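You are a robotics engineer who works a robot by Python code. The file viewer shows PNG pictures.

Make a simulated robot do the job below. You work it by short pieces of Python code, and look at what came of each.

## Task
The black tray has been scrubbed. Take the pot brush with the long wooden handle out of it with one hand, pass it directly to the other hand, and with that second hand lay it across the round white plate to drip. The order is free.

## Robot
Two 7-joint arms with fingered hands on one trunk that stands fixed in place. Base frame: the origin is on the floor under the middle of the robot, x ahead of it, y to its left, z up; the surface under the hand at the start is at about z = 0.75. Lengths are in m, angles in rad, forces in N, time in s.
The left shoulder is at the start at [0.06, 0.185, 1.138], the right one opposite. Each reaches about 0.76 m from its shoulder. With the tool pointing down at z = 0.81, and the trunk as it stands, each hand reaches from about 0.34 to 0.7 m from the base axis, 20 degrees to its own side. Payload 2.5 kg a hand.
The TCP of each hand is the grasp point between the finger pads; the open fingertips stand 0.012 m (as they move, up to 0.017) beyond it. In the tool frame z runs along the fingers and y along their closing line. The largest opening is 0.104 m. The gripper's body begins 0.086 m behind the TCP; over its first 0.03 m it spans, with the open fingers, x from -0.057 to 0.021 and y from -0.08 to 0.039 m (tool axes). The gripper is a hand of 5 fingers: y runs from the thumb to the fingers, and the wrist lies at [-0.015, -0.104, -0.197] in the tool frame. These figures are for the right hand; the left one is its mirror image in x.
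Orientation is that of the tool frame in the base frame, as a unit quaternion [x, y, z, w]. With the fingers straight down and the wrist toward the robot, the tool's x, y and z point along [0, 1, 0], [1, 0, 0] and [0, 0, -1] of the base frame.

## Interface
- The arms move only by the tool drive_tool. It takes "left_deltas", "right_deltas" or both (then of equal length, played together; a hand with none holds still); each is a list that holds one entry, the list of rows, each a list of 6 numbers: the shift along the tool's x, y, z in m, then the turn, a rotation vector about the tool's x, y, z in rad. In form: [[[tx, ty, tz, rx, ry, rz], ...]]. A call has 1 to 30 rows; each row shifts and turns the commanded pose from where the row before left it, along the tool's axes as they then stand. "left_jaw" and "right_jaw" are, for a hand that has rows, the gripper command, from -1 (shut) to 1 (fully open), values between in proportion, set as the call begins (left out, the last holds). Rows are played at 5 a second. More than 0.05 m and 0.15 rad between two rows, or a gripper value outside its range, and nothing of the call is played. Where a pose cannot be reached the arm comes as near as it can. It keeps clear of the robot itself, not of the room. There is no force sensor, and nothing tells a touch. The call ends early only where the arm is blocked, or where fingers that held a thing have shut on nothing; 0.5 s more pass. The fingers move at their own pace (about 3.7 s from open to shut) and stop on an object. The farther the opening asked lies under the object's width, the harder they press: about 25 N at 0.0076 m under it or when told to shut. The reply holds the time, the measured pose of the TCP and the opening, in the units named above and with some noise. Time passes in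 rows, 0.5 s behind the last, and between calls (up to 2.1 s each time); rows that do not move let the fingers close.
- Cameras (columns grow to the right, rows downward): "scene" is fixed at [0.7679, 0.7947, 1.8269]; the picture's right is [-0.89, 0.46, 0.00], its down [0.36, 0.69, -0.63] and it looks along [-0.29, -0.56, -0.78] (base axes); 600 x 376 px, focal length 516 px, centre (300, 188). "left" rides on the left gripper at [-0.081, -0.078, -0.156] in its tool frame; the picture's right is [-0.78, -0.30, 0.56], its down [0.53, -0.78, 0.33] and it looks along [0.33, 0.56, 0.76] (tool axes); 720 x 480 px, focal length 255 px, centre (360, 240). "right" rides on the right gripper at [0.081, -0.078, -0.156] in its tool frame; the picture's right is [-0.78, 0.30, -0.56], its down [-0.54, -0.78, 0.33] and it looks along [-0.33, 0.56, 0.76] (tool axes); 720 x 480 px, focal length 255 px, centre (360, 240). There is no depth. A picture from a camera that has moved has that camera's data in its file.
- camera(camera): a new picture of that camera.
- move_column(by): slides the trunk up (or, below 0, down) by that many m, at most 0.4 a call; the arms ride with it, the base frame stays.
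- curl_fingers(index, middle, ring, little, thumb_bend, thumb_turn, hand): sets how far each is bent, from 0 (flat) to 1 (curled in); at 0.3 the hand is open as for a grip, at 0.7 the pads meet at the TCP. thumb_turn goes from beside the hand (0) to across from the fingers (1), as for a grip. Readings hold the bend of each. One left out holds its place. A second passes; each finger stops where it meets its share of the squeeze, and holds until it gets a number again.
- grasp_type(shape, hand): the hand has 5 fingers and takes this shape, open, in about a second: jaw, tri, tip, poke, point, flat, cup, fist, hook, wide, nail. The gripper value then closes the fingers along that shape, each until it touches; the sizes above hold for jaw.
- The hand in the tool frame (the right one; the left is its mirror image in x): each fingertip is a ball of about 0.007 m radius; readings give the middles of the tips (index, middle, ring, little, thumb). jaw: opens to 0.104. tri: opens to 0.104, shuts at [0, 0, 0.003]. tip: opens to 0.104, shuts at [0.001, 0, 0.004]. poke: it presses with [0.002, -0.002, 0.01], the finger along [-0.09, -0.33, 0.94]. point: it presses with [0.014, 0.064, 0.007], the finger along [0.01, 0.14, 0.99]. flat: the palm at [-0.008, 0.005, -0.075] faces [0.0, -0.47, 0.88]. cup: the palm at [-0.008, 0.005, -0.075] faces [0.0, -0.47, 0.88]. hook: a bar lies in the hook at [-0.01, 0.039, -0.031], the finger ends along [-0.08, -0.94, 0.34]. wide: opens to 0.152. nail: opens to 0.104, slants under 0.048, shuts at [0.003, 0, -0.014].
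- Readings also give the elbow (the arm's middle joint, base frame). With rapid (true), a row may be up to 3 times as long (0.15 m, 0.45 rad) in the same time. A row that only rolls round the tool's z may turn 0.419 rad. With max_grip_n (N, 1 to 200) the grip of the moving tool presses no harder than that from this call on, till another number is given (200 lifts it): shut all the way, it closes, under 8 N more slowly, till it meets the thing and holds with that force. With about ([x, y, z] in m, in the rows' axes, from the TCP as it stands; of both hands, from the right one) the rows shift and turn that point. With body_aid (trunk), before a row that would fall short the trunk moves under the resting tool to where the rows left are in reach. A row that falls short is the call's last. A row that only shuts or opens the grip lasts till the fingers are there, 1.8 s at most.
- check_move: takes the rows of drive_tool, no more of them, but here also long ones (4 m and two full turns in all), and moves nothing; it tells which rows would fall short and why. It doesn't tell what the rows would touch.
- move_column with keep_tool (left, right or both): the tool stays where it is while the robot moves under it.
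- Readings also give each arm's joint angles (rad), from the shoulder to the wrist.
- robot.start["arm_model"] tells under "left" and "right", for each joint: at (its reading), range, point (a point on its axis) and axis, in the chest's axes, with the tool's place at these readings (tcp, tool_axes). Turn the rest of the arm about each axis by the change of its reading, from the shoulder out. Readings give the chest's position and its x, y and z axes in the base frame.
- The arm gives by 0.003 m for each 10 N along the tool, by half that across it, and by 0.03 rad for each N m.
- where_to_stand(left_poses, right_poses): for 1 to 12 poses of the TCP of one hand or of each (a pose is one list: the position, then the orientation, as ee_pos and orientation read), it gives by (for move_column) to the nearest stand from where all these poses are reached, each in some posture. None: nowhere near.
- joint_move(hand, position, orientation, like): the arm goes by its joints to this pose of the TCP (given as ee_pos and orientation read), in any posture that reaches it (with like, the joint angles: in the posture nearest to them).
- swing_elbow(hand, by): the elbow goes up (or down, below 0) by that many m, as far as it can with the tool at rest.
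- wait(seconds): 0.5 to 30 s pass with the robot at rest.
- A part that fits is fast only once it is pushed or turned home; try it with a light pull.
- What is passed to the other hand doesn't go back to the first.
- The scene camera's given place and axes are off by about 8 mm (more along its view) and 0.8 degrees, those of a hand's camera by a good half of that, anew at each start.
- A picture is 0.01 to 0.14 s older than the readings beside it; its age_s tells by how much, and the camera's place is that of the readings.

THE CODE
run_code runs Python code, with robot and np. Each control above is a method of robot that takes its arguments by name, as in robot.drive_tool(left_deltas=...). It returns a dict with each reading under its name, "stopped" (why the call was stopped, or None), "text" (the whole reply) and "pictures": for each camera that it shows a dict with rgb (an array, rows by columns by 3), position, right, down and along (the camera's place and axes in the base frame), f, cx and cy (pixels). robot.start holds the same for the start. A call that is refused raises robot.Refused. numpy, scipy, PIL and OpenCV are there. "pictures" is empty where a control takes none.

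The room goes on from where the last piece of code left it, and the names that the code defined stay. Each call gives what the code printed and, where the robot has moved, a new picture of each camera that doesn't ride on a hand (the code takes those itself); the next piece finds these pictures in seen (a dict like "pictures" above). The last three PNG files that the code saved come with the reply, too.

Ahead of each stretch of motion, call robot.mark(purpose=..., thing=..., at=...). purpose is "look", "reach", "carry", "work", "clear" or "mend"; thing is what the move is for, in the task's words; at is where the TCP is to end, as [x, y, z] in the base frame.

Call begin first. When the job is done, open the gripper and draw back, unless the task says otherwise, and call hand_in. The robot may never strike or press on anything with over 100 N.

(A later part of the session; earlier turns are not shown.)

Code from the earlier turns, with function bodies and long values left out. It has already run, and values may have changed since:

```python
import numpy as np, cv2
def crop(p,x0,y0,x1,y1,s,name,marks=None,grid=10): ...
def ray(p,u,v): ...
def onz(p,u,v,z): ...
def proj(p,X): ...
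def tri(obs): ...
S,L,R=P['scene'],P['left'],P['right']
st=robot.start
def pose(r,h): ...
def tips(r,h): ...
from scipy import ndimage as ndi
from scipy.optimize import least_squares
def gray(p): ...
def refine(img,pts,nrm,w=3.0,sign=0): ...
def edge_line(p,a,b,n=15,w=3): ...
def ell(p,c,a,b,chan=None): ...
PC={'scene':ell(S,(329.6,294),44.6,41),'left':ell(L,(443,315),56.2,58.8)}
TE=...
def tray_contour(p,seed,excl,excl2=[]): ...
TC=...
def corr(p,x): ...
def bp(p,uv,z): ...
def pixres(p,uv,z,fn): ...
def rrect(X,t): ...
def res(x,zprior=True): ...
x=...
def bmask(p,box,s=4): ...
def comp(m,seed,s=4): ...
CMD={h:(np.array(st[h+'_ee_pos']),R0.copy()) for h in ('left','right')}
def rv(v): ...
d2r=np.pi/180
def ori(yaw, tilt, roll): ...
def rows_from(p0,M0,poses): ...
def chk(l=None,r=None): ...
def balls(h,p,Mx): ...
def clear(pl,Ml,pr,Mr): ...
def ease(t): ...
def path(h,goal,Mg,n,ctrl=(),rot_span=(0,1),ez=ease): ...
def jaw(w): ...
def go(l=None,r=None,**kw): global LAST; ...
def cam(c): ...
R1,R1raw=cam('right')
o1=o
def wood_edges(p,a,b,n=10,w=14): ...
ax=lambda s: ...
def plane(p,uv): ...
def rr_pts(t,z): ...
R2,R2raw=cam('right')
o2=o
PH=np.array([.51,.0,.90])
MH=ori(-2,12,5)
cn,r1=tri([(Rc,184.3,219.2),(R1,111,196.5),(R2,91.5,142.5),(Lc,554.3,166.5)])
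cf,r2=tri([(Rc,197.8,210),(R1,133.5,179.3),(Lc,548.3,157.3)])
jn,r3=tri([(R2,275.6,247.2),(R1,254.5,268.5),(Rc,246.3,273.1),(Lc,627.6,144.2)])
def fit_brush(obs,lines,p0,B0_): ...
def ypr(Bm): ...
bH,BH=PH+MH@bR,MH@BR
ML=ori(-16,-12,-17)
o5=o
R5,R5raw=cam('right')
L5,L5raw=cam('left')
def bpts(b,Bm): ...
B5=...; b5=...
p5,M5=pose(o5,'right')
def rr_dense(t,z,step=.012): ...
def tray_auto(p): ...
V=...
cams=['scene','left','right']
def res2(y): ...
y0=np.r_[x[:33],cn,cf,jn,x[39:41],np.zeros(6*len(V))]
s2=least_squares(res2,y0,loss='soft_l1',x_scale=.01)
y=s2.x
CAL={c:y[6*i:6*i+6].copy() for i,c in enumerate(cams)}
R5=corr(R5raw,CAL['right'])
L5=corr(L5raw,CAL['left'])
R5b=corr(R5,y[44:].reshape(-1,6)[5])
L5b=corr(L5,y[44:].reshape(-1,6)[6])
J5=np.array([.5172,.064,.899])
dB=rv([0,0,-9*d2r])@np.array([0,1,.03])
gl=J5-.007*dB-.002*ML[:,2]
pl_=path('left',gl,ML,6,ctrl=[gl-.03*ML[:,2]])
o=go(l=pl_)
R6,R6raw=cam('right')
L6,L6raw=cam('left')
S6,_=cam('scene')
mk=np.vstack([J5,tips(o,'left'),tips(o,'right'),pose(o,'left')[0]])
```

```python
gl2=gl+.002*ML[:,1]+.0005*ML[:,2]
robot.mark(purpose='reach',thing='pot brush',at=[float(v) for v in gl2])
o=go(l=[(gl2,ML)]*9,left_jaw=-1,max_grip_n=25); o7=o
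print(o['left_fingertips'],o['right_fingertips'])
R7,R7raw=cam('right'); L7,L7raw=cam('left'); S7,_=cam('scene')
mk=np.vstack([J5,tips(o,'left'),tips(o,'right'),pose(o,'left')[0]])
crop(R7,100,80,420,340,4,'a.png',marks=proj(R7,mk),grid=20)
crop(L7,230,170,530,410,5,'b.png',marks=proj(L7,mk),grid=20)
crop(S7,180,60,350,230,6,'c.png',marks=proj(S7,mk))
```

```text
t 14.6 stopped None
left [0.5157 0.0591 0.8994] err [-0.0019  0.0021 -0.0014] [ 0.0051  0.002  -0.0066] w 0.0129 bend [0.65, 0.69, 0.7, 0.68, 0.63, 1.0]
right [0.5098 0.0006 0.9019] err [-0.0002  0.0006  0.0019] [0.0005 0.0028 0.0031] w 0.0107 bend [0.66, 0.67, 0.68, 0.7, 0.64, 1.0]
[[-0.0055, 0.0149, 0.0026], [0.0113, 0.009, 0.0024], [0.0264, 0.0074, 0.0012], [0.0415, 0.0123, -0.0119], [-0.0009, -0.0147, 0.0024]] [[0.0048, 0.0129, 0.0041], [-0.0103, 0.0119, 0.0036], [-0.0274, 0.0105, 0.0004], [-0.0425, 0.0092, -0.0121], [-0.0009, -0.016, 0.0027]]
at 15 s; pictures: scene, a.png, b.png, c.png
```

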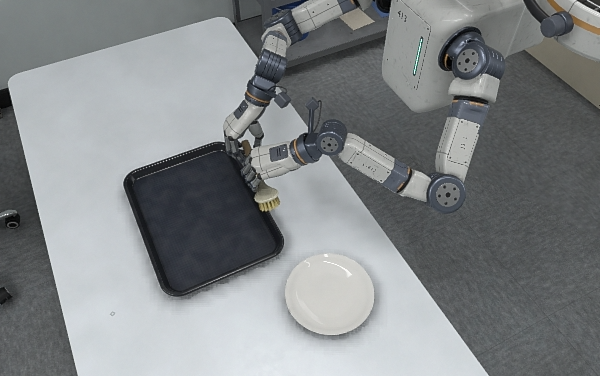

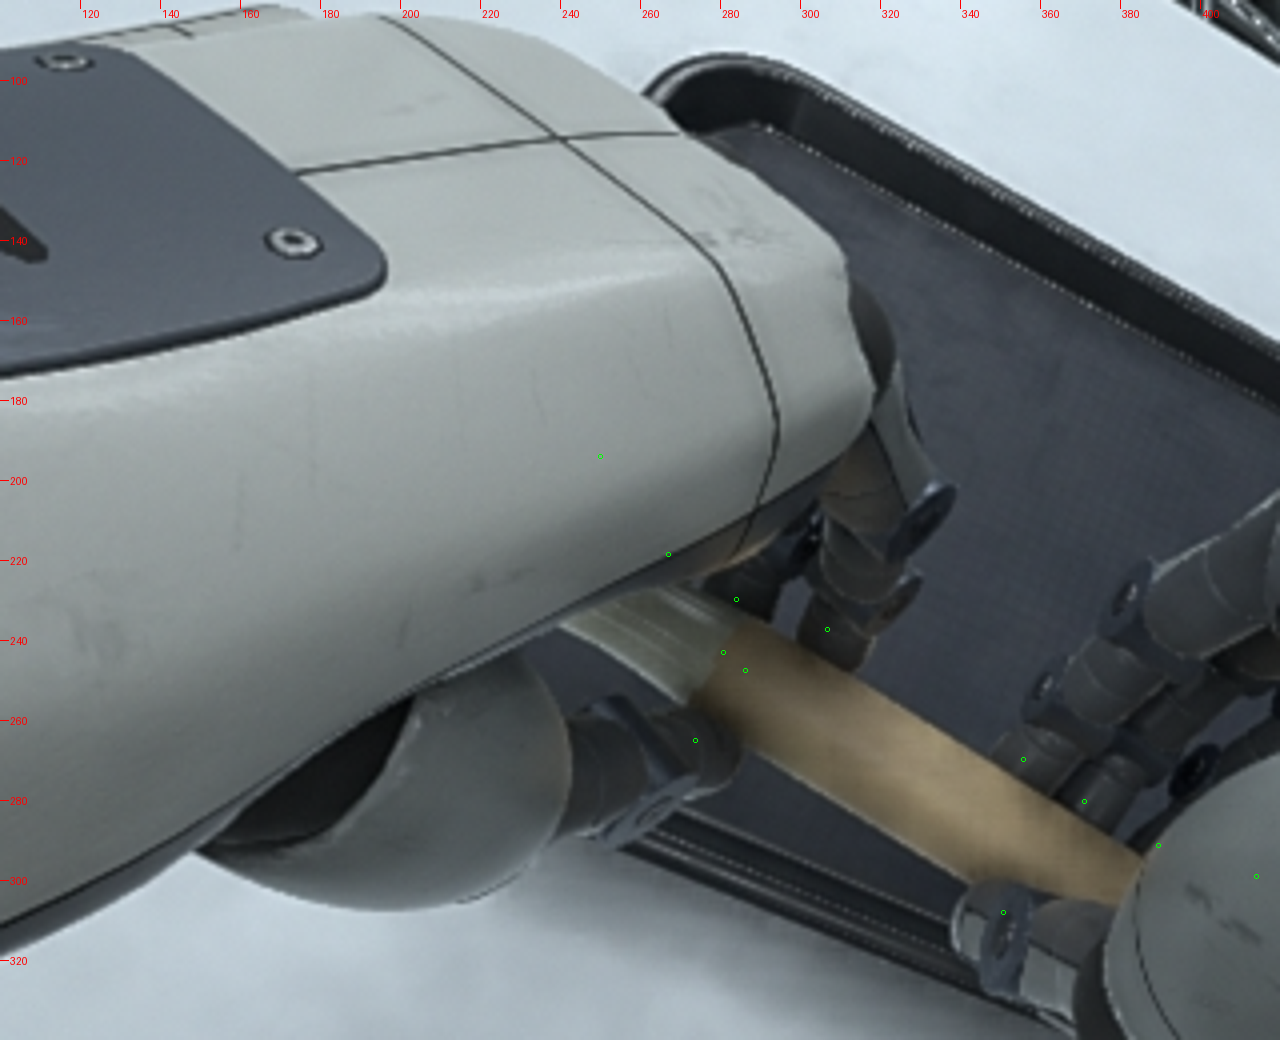

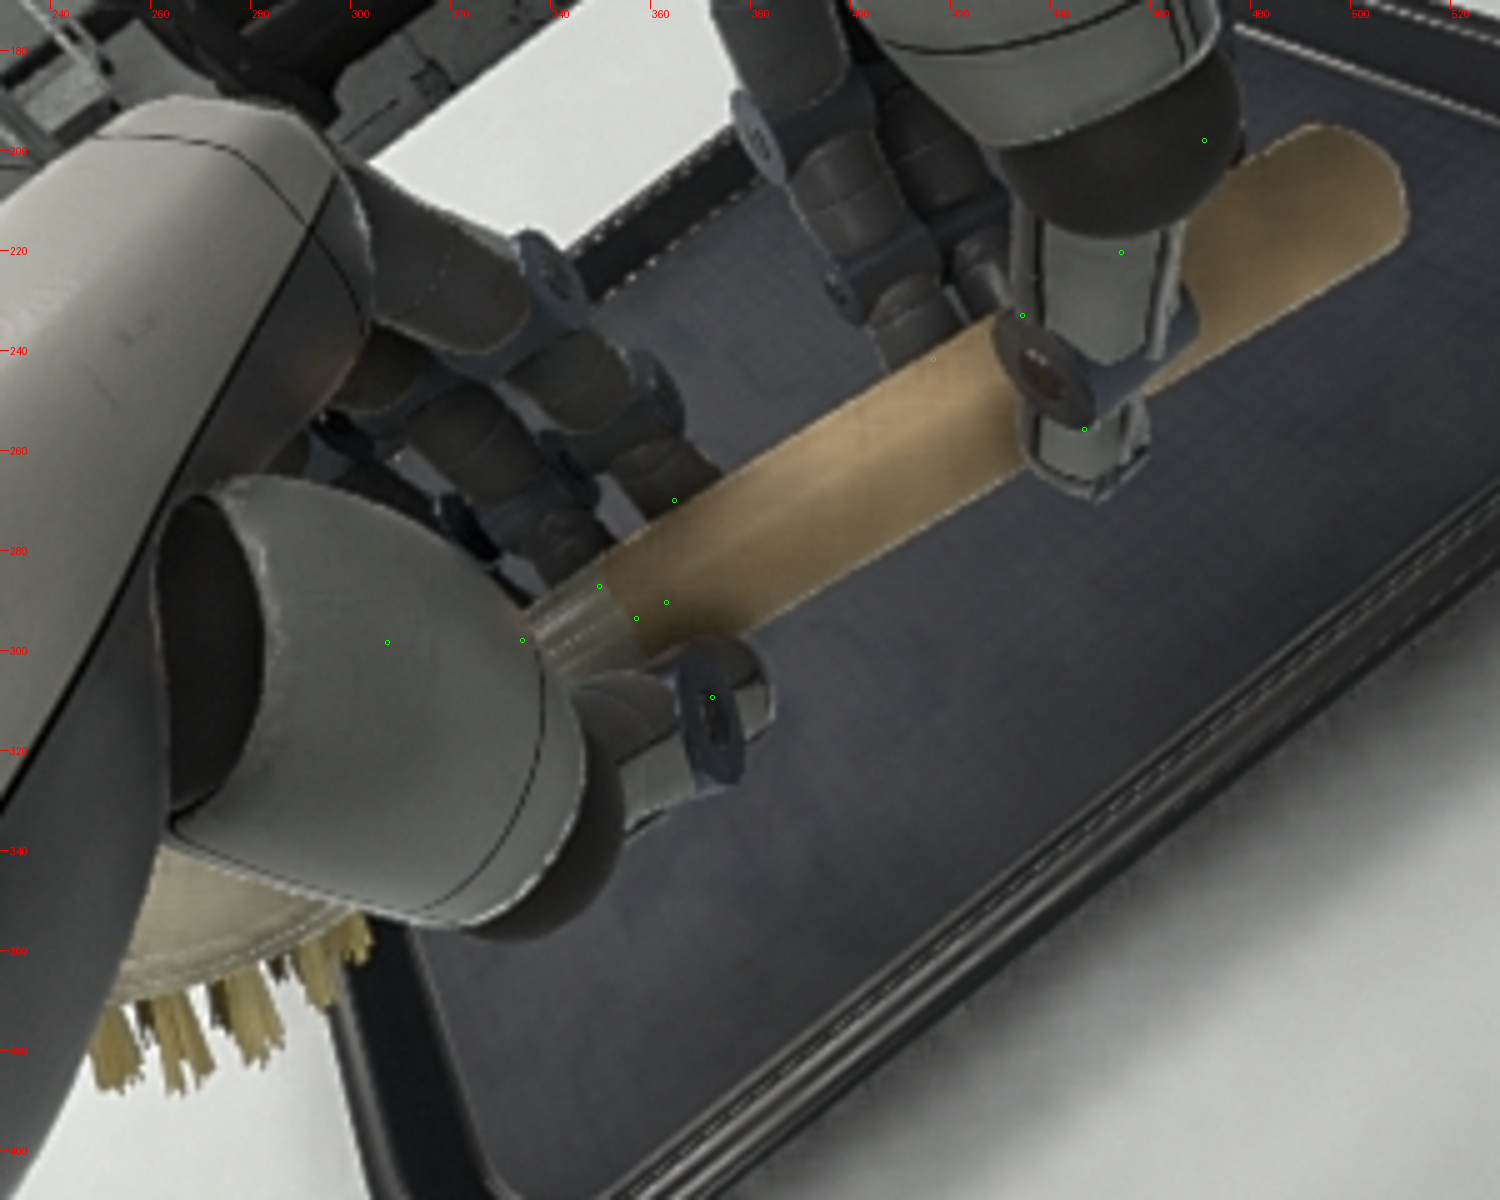

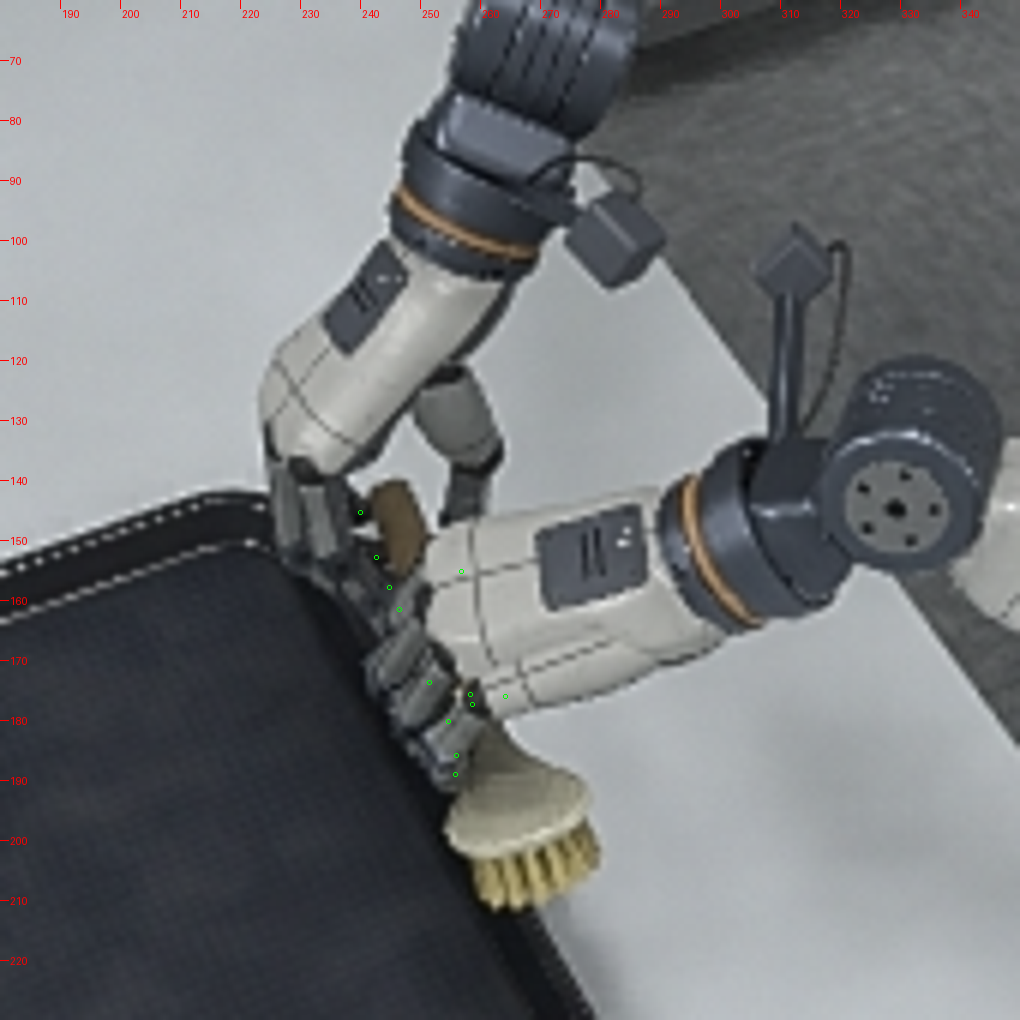

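```python
PRr=np.array([.50,-.11,.985]); MRr=ori(12,12,0)
pr_=[CMD['right']]*6+path('right',PRr,MRr,10,ctrl=[PH-.07*MH[:,2]+[0,-.01,0]],rot_span=(.35,1))
print([int(1000*clear(gl2,ML,*b)[0]) for b in pr_])
print(chk(r=pr_).split('\n')[0])
robot.mark(purpose='clear',thing='pot brush',at=[float(v) for v in PRr])
o=go(r=pr_,right_jaw=jaw(.06)); o8=o
print(o['left_fingertips'])
R8,R8raw=cam('right'); L8,L8raw=cam('left'); S8,_=cam('scene')
mk=np.vstack([J5,tips(o,'left'),pose(o,'left')[0]])
crop(R8,150,130,410,350,5,'a.png',marks=proj(R8,mk),grid=20)
crop(L8,230,170,530,410,5,'b.png',marks=proj(L8,mk),grid=20)
crop(S8,210,120,320,230,9,'c.png',marks=proj(S8,mk))
```

```text
[17, 17, 17, 17, 17, 17, 19, 23, 31, 44, 60, 79, 98, 114, 124, 128]
every row is in reach
t 19.3 stopped None
left [0.5167 0.0584 0.9004] err [-0.0009  0.0014 -0.0004] [ 0.002   0.0027 -0.0042] w 0.0001 bend [0.7, 0.72, 0.72, 0.7, 0.72, 1.0]
right [ 0.4998 -0.1078  0.9865] err [-0.0002  0.0022  0.0015] [-0.0012 -0.0025  0.0025] w 0.061 bend [0.47, 0.47, 0.47, 0.47, 0.46, 1.0]
[[-0.0066, 0.0075, 0.0042], [0.0101, -0.0021, 0.0014], [0.0281, -0.0007, -0.0005], [0.043, 0.0103, -0.0134], [-0.0021, -0.0002, -0.0002]]
at 19 s; pictures: scene, a.png, b.png, c.png
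```

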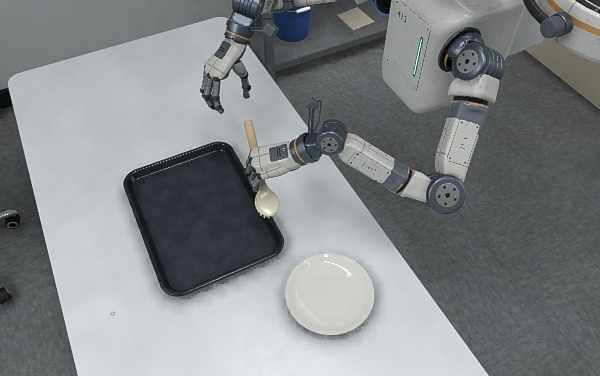

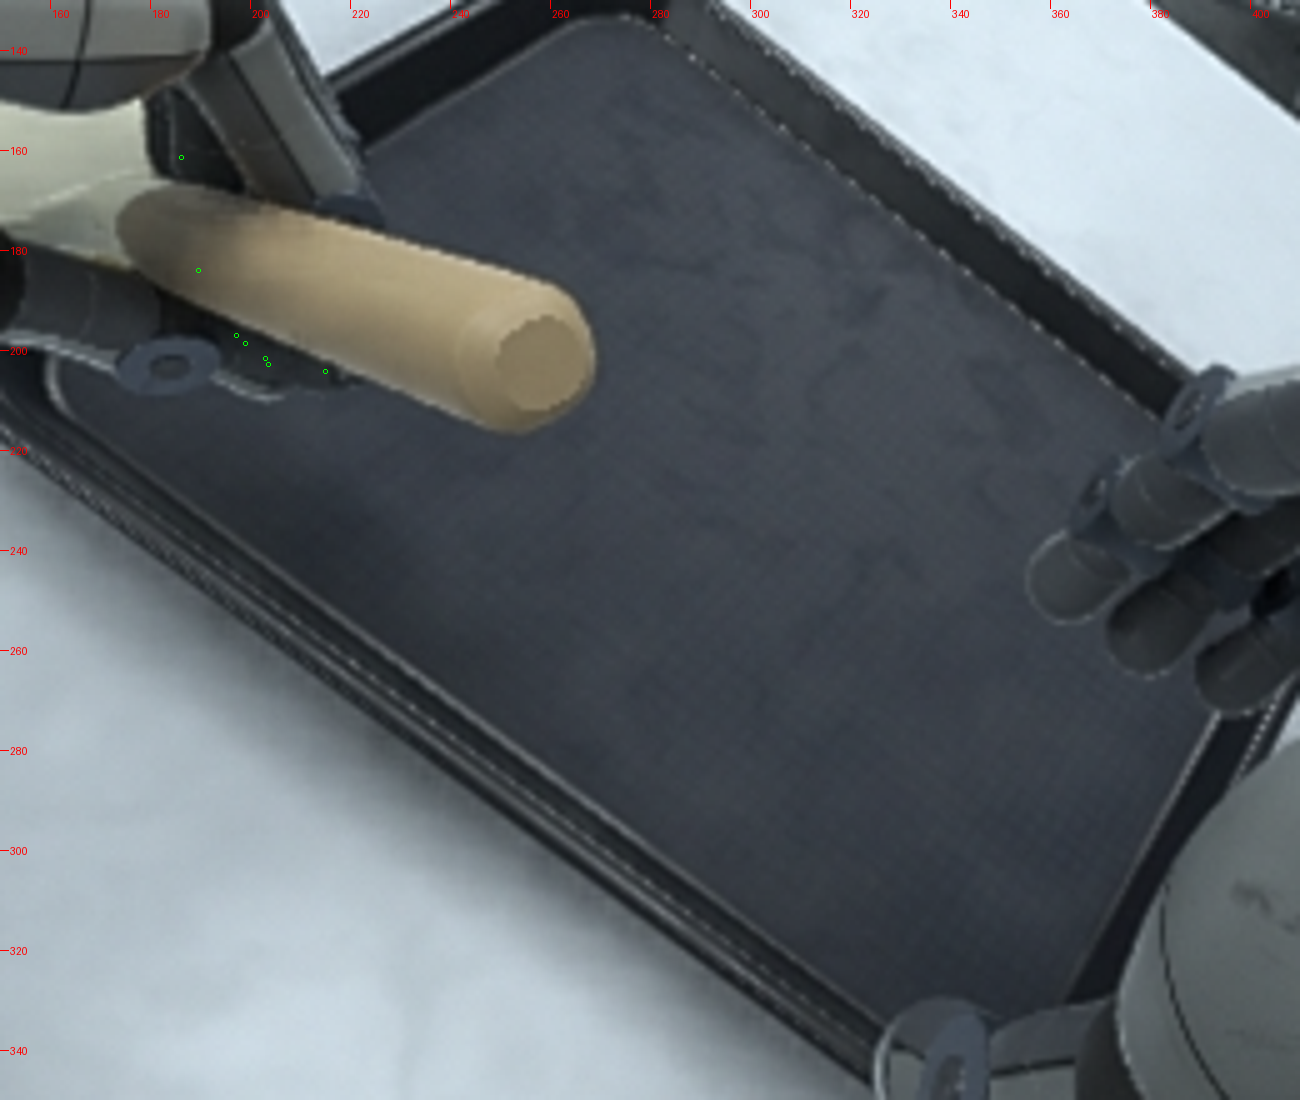

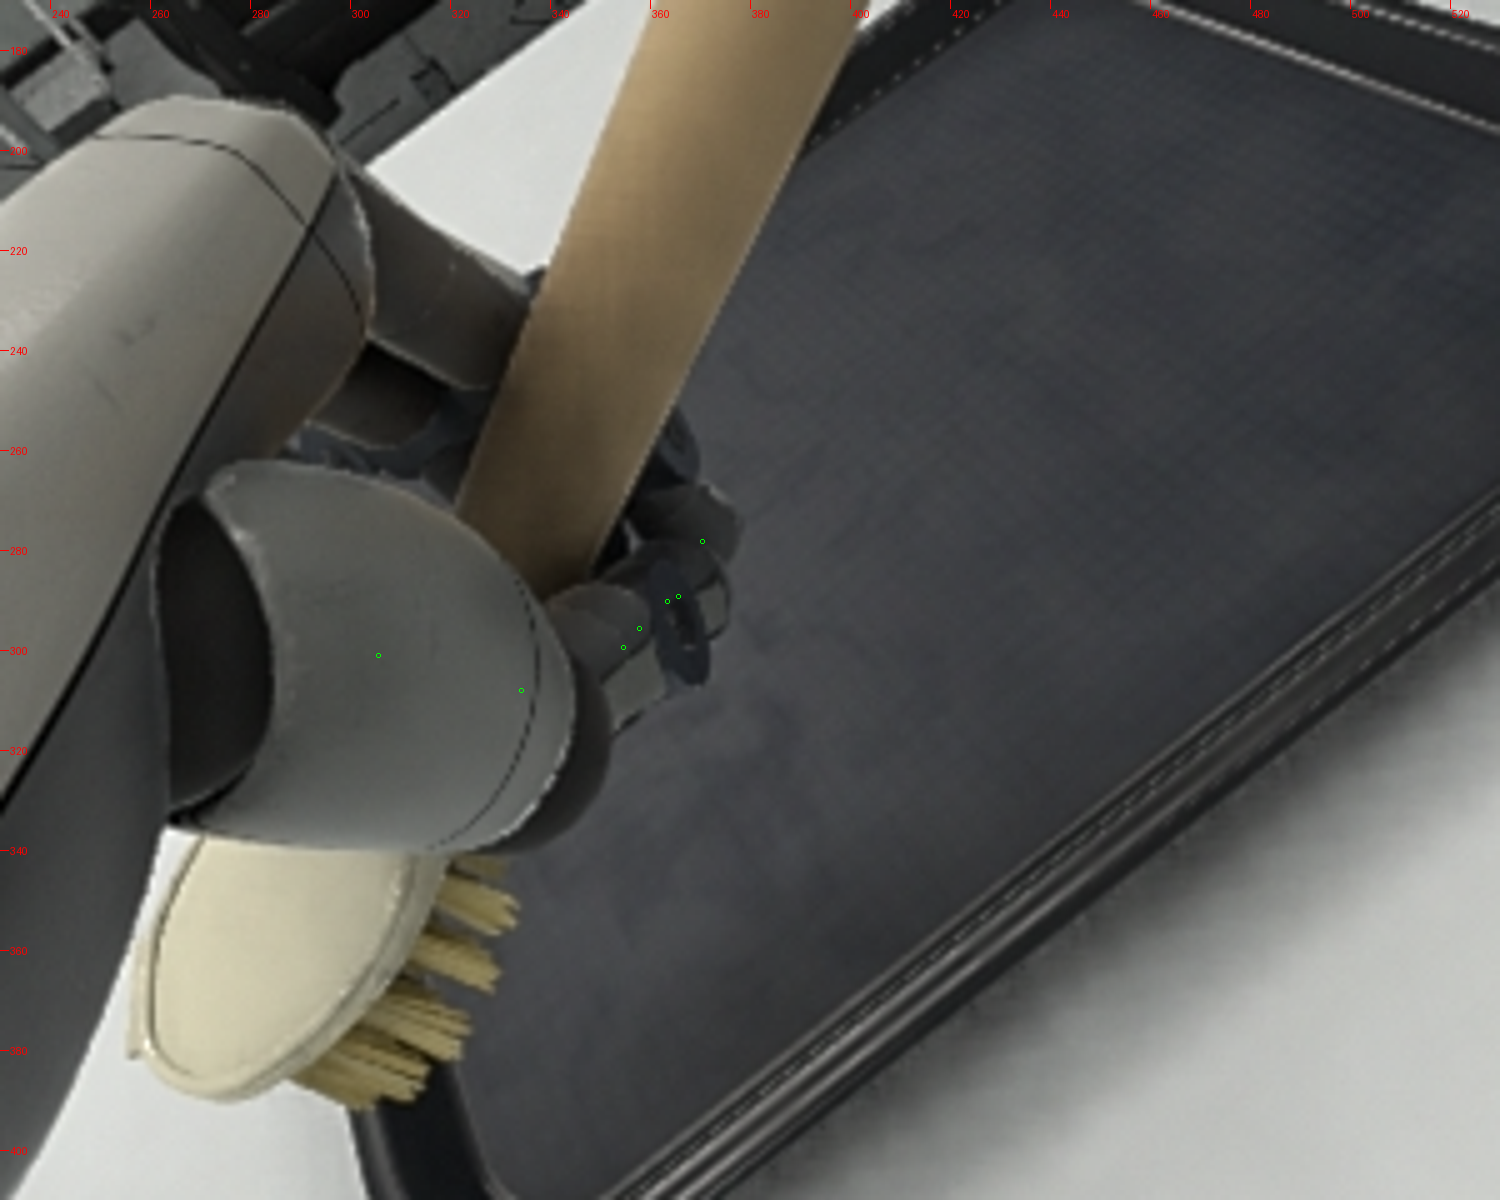

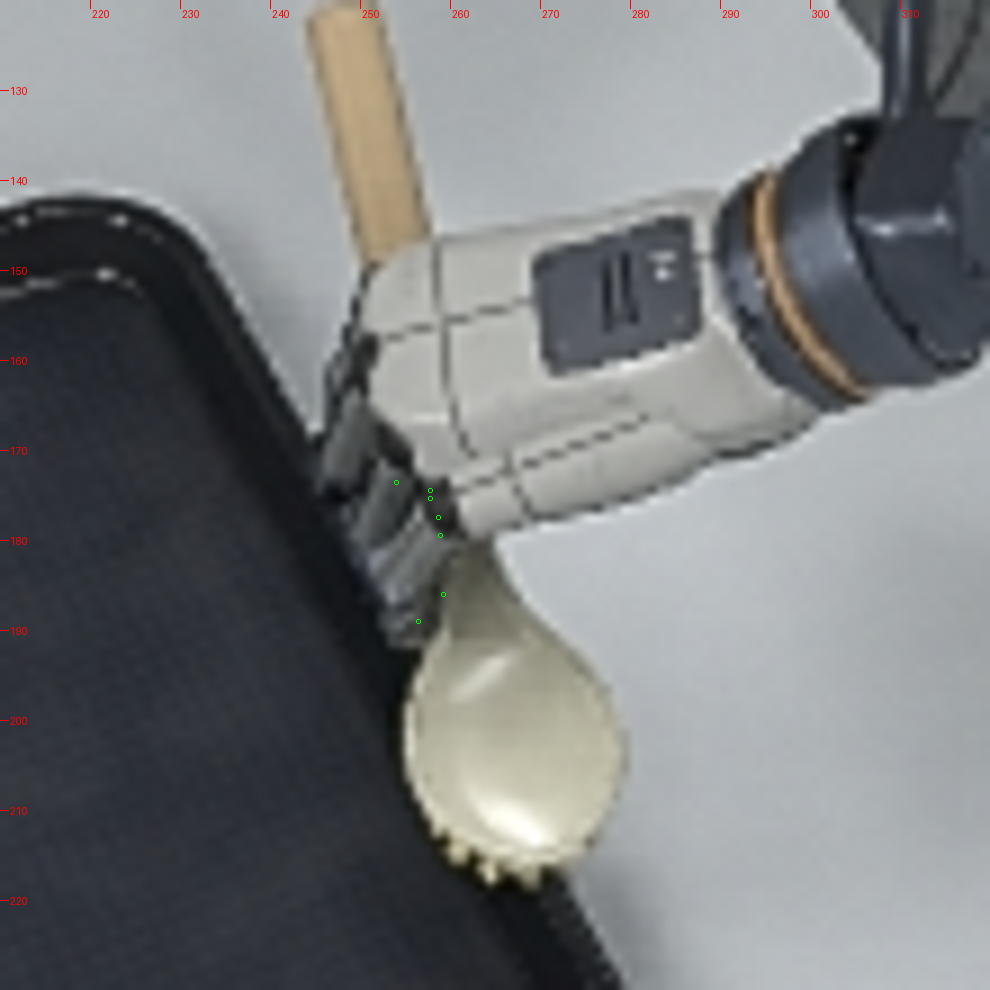

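```python
rr=robot.camera(camera='left'); print(rr['text'], {k:rr[k] for k in rr if k not in('pictures','text')})
R9,R9raw=cam('right'); L9,L9raw=cam('left'); S9,_=cam('scene')
print(np.abs(L9['rgb'].astype(float)-L8['rgb']).mean(), np.abs(ndi.gaussian_filter(gray(L9),1)-ndi.gaussian_filter(gray(L8),1)).max())
crop(R9,40,60,300,240,5,'a.png',grid=20)
crop(L9,220,20,520,410,3,'b.png',grid=20)
crop(S9,210,110,320,230,9,'c.png')
```

```text
taken {'stopped': None, 'taken': ''}
9.789635416666666 17.271850515006435
at 19 s; pictures: a.png, b.png, c.png
```

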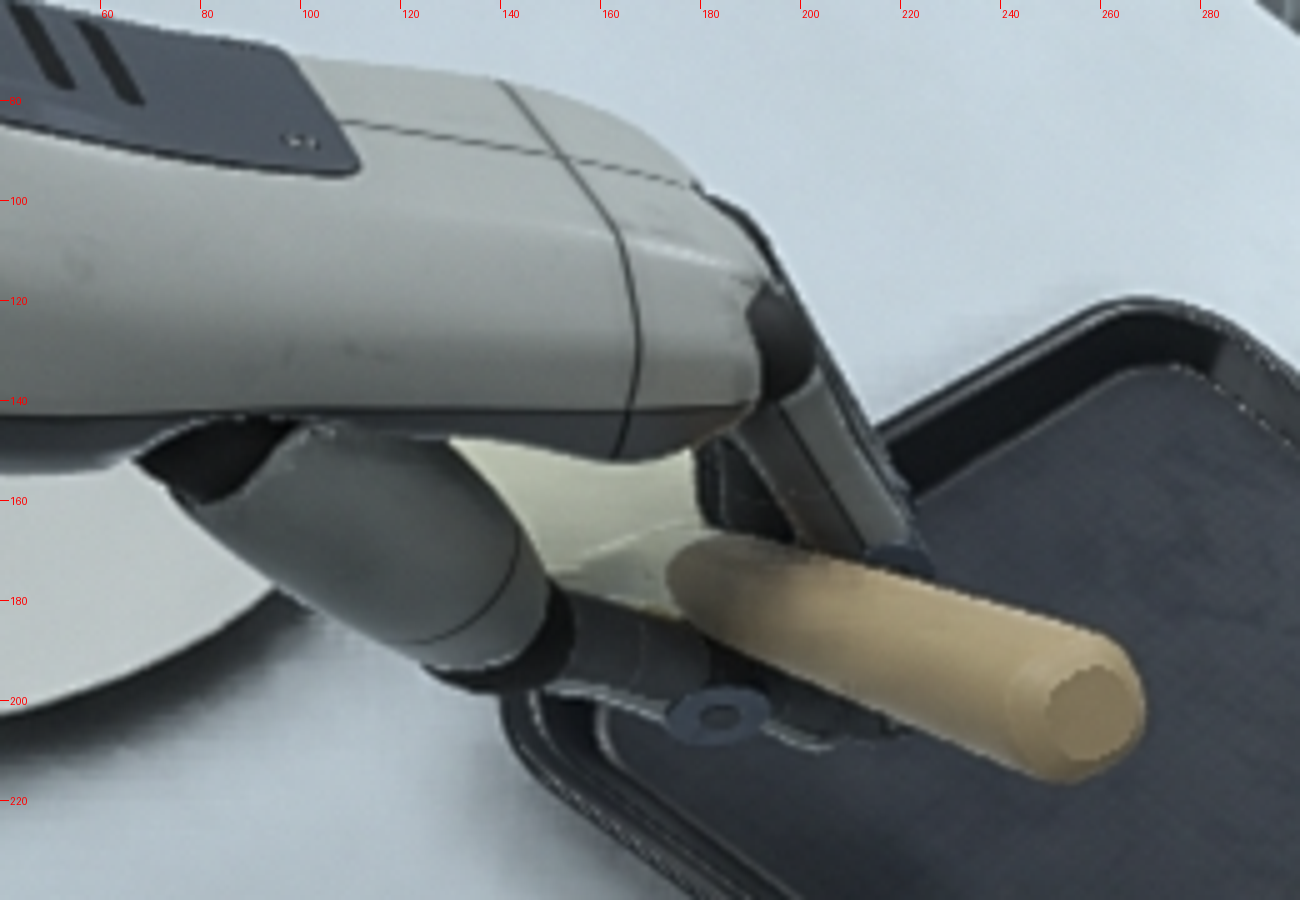

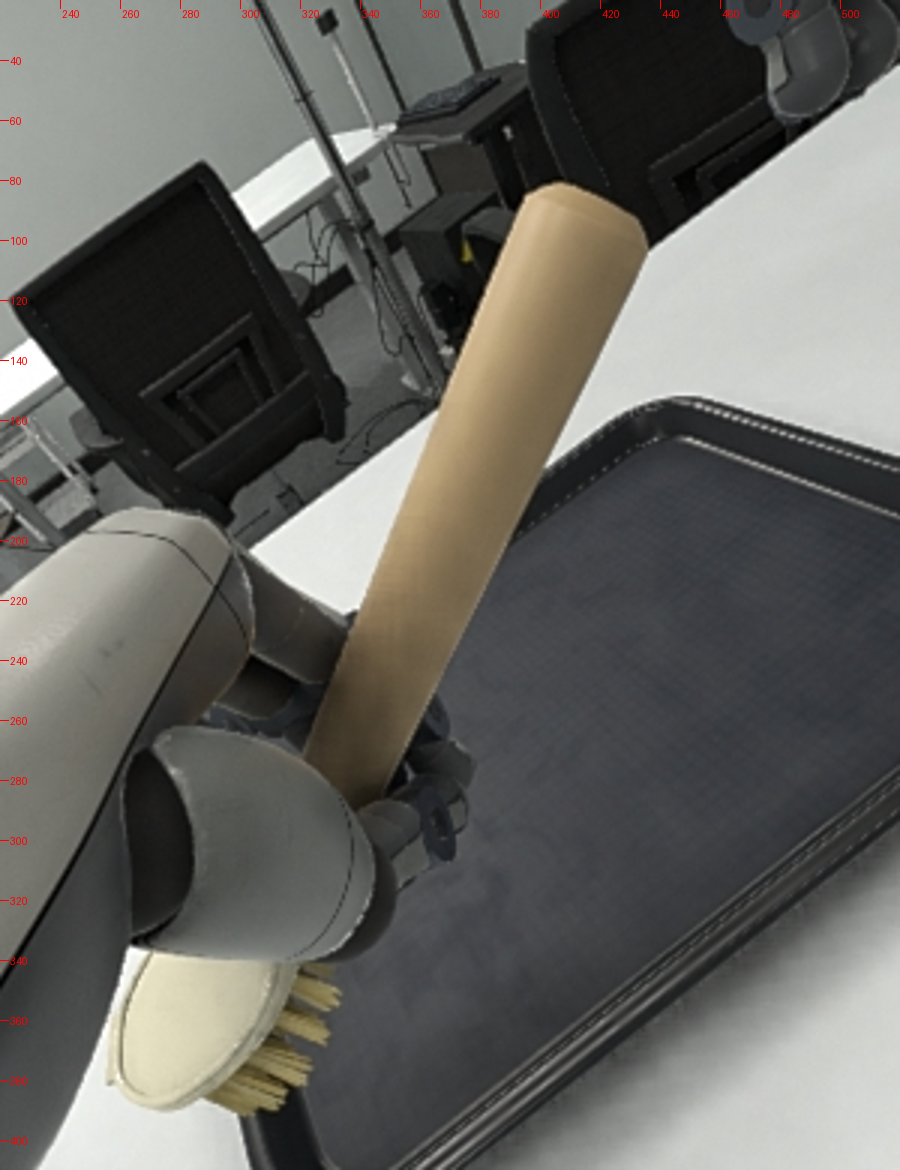

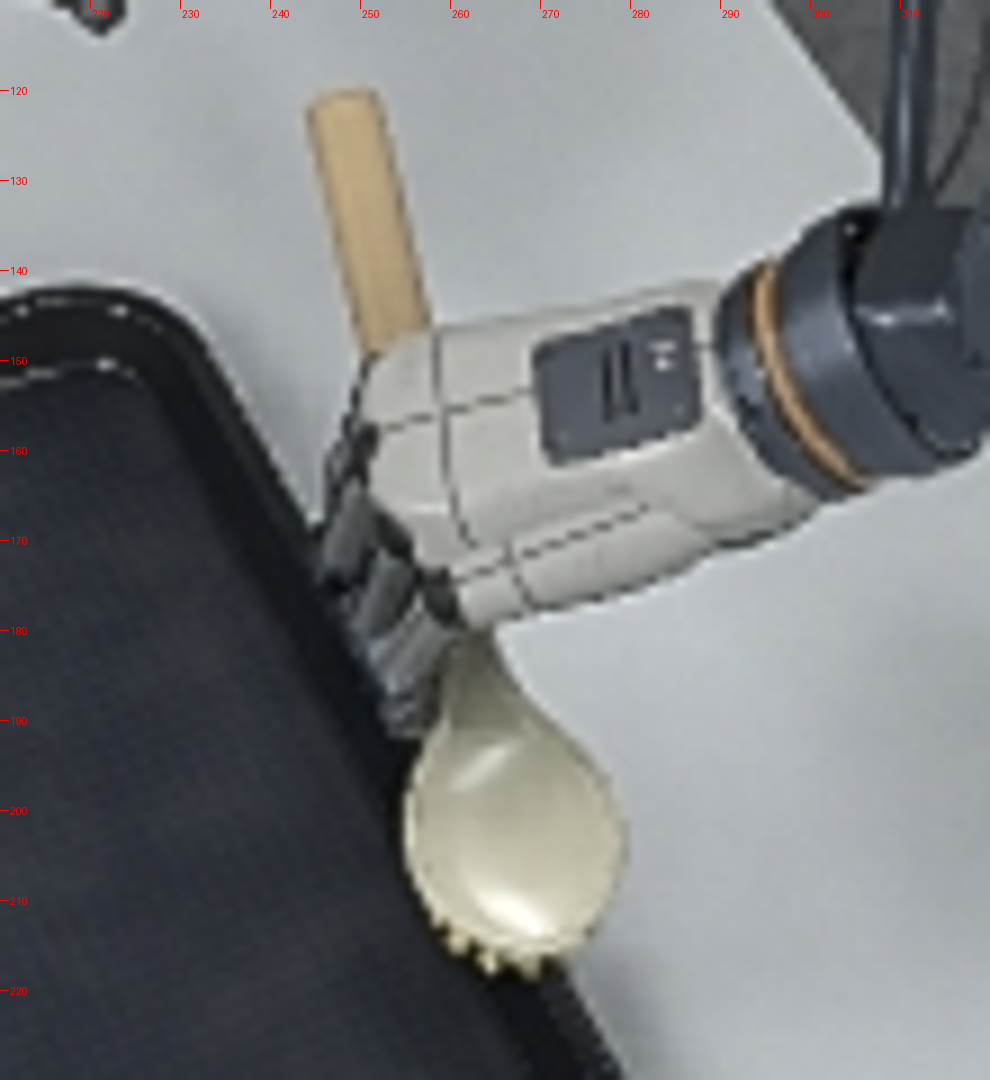

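```python
cn,cf,jn=y[33:42].reshape(3,3)
Rc,Sc,Lc=corr(R,CAL['right']),corr(S,CAL['scene']),corr(L,CAL['left'])
en=onz(Rc,306.3,327.2,.7635); print(en,onz(Sc,223.8,158.7,.7635))
bx=(jn-en); Lj=np.linalg.norm(bx); bx/=Lj; by=np.cross([0,0,1],bx); by/=np.linalg.norm(by); B0=np.c_[bx,by,np.cross(bx,by)]; b0=en
FB={k:B0.T@(v-b0) for k,v in dict(cn=cn,cf=cf,jn=jn,en=en).items()}; print(FB,ypr(B0))
E9,r_=tri([(R9,258.2,202.5),(L9,417.5,86),(S9,248,120.2)]); print(E9,r_)
Bg=rv([0,0,-9*d2r])@rv([-30*d2r,0,0])@np.array([[0,1,0],[-1,0,0],[0,0,1.]]).T
FB['cm']=(FB['cn']+FB['cf'])/2
b9,B9=fit_brush([(R9,'en',(258.2,202.5)),(L9,'en',(417.5,86)),(S9,'en',(248,120.2)),(R9,'jn',(183,175)),(S9,'cm',(267.5,215.5)),(L9,'cn',(256,381))],[],E9,Bg)
b9,B9=fit_brush([(R9,'en',(258.2,202.5)),(L9,'en',(417.5,86)),(S9,'en',(248,120.2)),(R9,'jn',(183,175)),(S9,'cm',(267.5,215.5)),(L9,'cn',(256,381))],[(L9,.01,.09,32),(S9,.005,.05,8)],b9,B9)
print(b9,ypr(B9))
p8,M8=pose(o8,'left'); bL,BL=M8.T@(b9-p8),M8.T@B9
print(BL)
for s in np.arange(.08,.181,.01): print(round(s,2),bL+BL[:,0]*s,b9+B9[:,0]*s)
print(tips(o8,'left'))
print('tips in brush frame',(np.array(o8['left_fingertips'])-bL)@BL)
print('gravity in tool',M8.T@[0,0,-1],'in brush',B9.T@[0,0,-1])
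mk=np.vstack([bpts(b9,B9),tips(o8,'left')])
crop(R9,40,60,300,240,5,'a.png',grid=20,marks=proj(R9,mk))
crop(L9,220,20,520,410,3,'b.png',grid=20,marks=proj(L9,mk))
crop(S9,210,110,320,230,9,'c.png',marks=proj(S9,mk))
```

```text
[ 0.537  -0.1441  0.7635] [ 0.5371 -0.1453  0.7635]
{'cn': array([0.2187, 0.0066, 0.0236]), 'cf': array([ 0.2185, -0.0119,  0.0229]), 'jn': array([0.1207, 0.    , 0.    ]), 'en': array([0., 0., 0.])} [-11.9   6.    0. ]
[ 0.4991 -0.0184  1.0018] [array([ 0.6, -0.3]), array([0.1, 0.4]), array([ 0.2, -0. ])]
res [ 0.1 -0.3  0.2  0.1  0.3 -0.1 -0.  -0.   3.2  0.1  0.  -0.3]
res [ 0.7  0.3  1.   0.8  0.2 -0.  -0.6  1.1  3.2  0.1  0.6 -0.4 -0.3 -0.4
 -0.8 -1.1 -1.2 -1.4  0.4  0.4  0.4  0.4  0.5  0.5]
[ 0.4989 -0.0187  1.0015] [ -9.3 -38.4   4.6]
[[ 0.8787 -0.1322  0.4587]
 [-0.2708 -0.9294  0.2508]
 [ 0.3932 -0.3446 -0.8524]]
0.08 [-0.0267  0.0119 -0.0456] [0.509  0.0432 0.9519]
0.09 [-0.0179  0.0092 -0.0417] [0.5103 0.051  0.9457]
0.1 [-0.0091  0.0065 -0.0378] [0.5115 0.0587 0.9395]
0.11 [-0.0004  0.0038 -0.0338] [0.5128 0.0665 0.9333]
0.12 [ 0.0084  0.0011 -0.0299] [0.5141 0.0742 0.9271]
0.13 [ 0.0172 -0.0017 -0.026 ] [0.5153 0.0819 0.9208]
0.14 [ 0.026  -0.0044 -0.0221] [0.5166 0.0897 0.9146]
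0.15 [ 0.0348 -0.0071 -0.0181] [0.5179 0.0974 0.9084]
0.16 [ 0.0436 -0.0098 -0.0142] [0.5191 0.1052 0.9022]
0.17 [ 0.0524 -0.0125 -0.0103] [0.5204 0.1129 0.896 ]
0.18 [ 0.0612 -0.0152 -0.0063] [0.5217 0.1206 0.8898]
[[0.5223 0.0491 0.8999]
 [0.5184 0.0679 0.8965]
 [0.5253 0.0846 0.8951]
 [0.5375 0.099  0.9074]
 [0.5158 0.0566 0.9009]]
tips in brush frame [[ 0.1185 -0.0158 -0.0344]
 [ 0.1346 -0.0081 -0.0267]
 [ 0.1493 -0.0111 -0.0165]
 [ 0.1544 -0.0189  0.0041]
 [ 0.1228 -0.0077 -0.0305]]
gravity in tool [ 0.1979 -0.2893  0.9365] in brush [ 0.6205 -0.08   -0.7801]
at 19 s; pictures: a.png, b.png, c.png
```

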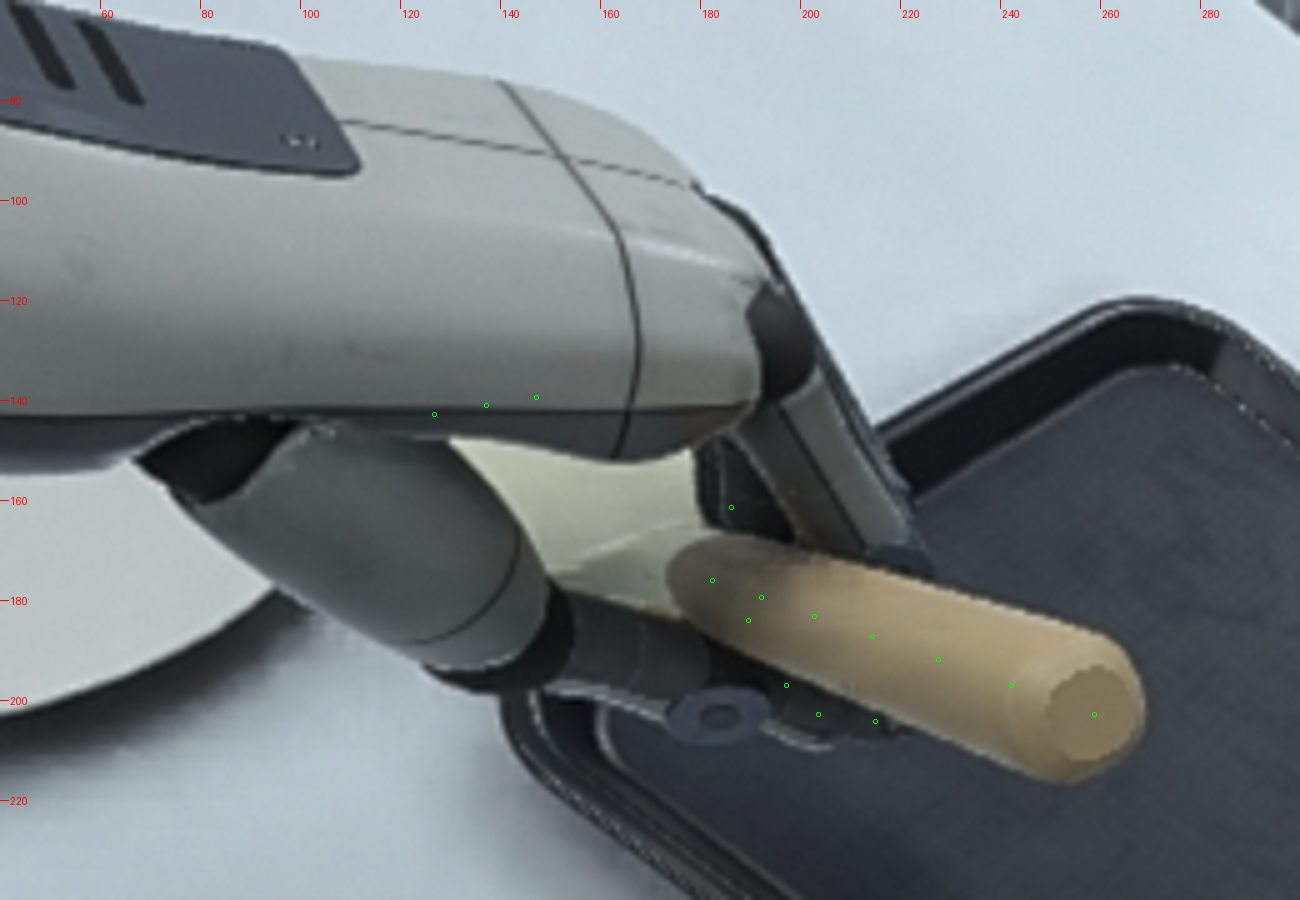

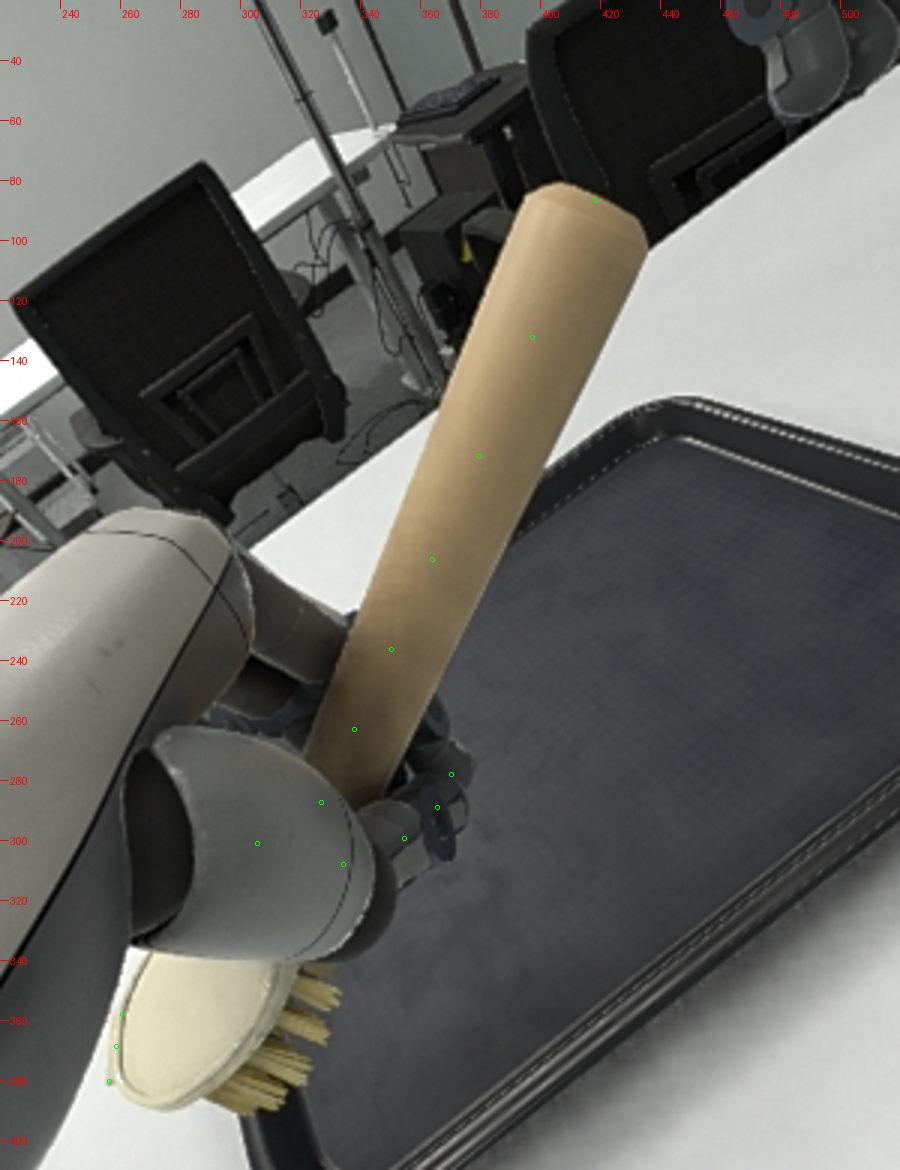

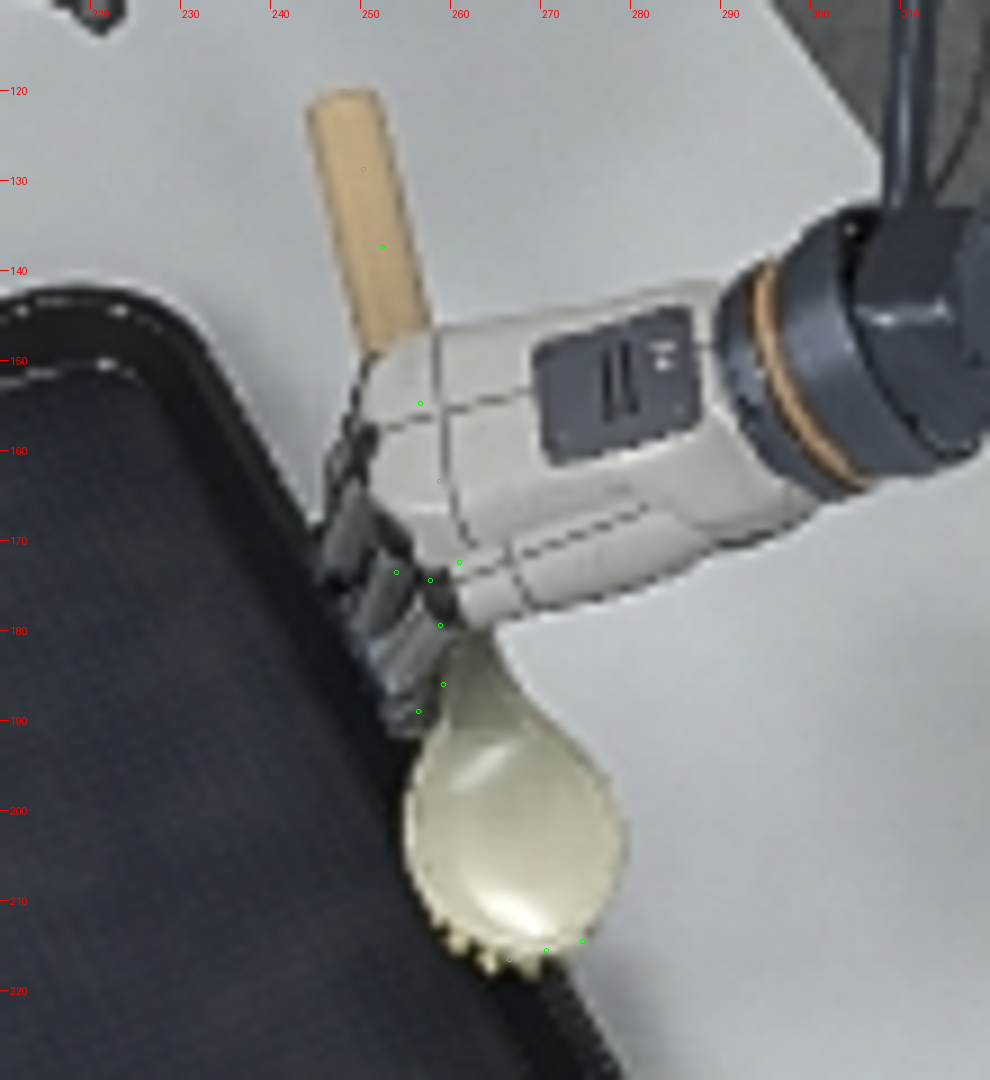

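```python
PL=np.array([y[29],y[30],0])
def Bori(yaw,pitch,roll): return rv([0,0,yaw*d2r])@rv([pitch*d2r,0,0])@rv([0,roll*d2r,0])@np.array([[0,1,0],[-1,0,0],[0,0,1.]]).T
hor=np.cross(B9[:,0],[0,0,1]); hor/=np.linalg.norm(hor)
dR=rv(hor*25*d2r)
MP=dR@CMD['left'][1]; BP=dR@B9; print(ypr(BP),'gravity in tool',MP.T@[0,0,-1])
piv=bL+BL[:,0]*.138
def about_path(goal_piv,Mg,n,ctrl,rot_span):
    keep=CMD['left']; CMD['left']=(keep[0]+keep[1]@piv,keep[1])
    pp=path('left',goal_piv,Mg,n,ctrl=ctrl,rot_span=rot_span); CMD['left']=keep
    return [(p-Mx@piv,Mx) for p,Mx in pp]
gp=PL+[0,0,.84]
pl_=about_path(gp,MP,22,[gp+[.005,-.04,.07]],(0,.55))
print(pl_[-1][0])
print(chk(l=pl_+[(pl_[-1][0]-[0,0,.045],MP)]))
print('rear bristles',gp+BP@[.18-.138,0,-.029],'front',gp+BP@[.225-.138,0,-.005],'end',gp+BP@[-.138,0,0])
```

```text
[ -9.3 -13.4   5.7] gravity in tool [-0.2273 -0.2177  0.9492]
[0.4774 0.3161 0.8136]
every row is in reach
left fingertips at the last pose, as now bent (base frame): [[0.483, 0.309, 0.765], [0.478, 0.327, 0.769], [0.485, 0.343, 0.775], [0.496, 0.351, 0.793], [0.476, 0.315, 0.768]]
rear bristles [0.478  0.371  0.8022] front [0.4883 0.4192 0.8151] end [0.4537 0.2042 0.8719]
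at 19 s; pictures: scene
```

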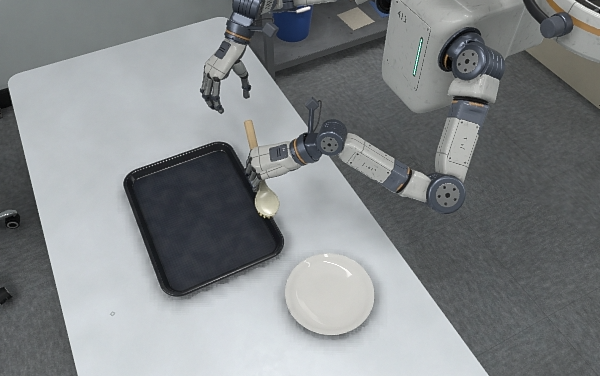

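```python
cl=[int(1000*clear(*a,*CMD['right'])[0]) for a in pl_]; print(cl); assert min(cl)>30
robot.mark(purpose='carry',thing='pot brush',at=[float(v) for v in pl_[-1][0]-[0,0,.043]])
o=go(l=pl_); o10=o
print(o['text'])
R10,_=cam('right'); L10,_=cam('left'); S10,_=cam('scene')
p_,M_=pose(o,'left')
th=np.linspace(0,2*np.pi,24,endpoint=False); rim=PL+np.c_[np.cos(th)*y[31],np.sin(th)*y[31],th*0+y[32]]
mk=np.vstack([bpts(p_+M_@bL,M_@BL),tips(o,'left'),rim])
crop(R10,0,40,260,260,5,'a.png',grid=20,marks=proj(R10,mk))
crop(L10,180,20,580,480,3,'b.png',grid=20,marks=proj(L10,mk))
crop(S10,260,190,420,350,7,'c.png',marks=proj(S10,mk))
```

```text
[130, 134, 140, 148, 157, 167, 178, 192, 206, 222, 238, 255, 272, 289, 305, 321, 335, 347, 356, 362, 365, 366]
t 24.0 stopped None
left [0.4778 0.3165 0.8139] err [0.0004 0.0004 0.0003] [-0.0018 -0.0006 -0.0035] w 0.0001 bend [0.69, 0.72, 0.72, 0.7, 0.74, 1.0]
right [ 0.4999 -0.1078  0.9865] err [-0.0001  0.0022  0.0015] [-0.0014  0.0005  0.0016] w 0.061 bend [0.47, 0.47, 0.47, 0.47, 0.46, 1.0]
time: 24.0
left_ee_pos: [0.4778, 0.3165, 0.8139]
left_orientation: [0.815, 0.557, 0.157, 0.027]
left_width: 0.0001
left_shape: jaw
left_bend: [0.69, 0.72, 0.72, 0.7, 0.74, 1.0]
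left_fingertips: [[-0.0067, 0.0082, 0.0036], [0.0099, -0.0019, 0.0033], [0.0261, -0.0024, -0.001], [0.0426, 0.0116, -0.0127], [-0.0021, -0.0002, -0.0002]]
left_joint angles: [0.232, 1.255, -0.593, 1.85, 0.689, -0.517, 0.321]
left_elbow: [0.0994, 0.4379, 1.0471]
right_ee_pos: [0.4999, -0.1078, 0.9865]
right_orientation: [0.625, 0.773, 0.065, -0.081]
right_width: 0.061
right_shape: jaw
right_bend: [0.47, 0.47, 0.47, 0.47, 0.46, 1.0]
right_fingertips: [[0.0056, 0.0368, 0.0051], [-0.011, 0.0368, 0.0037], [-0.0275, 0.037, -0.0001], [-0.0419, 0.04, -0.012], [0.0, -0.038, 0.0033]]
right_joint angles: [1.103, 0.737, -0.803, 1.848, 1.059, -1.447, 0.721]
right_elbow: [0.2573, -0.354, 1.0577]
left joints allow a turn about the tool's z of: [0.175, -4.189]
trunk travel left (down, up): [-0.533, 0.407]
chest position: [-0.0001, 0.0002, 1.1376]
chest axes: [[1.0, 0.0, -0.0001], [0.0, 1.0, 0.0], [0.0001, 0.0, 1.0]]
at 24 s; pictures: scene, a.png, b.png, c.png
```

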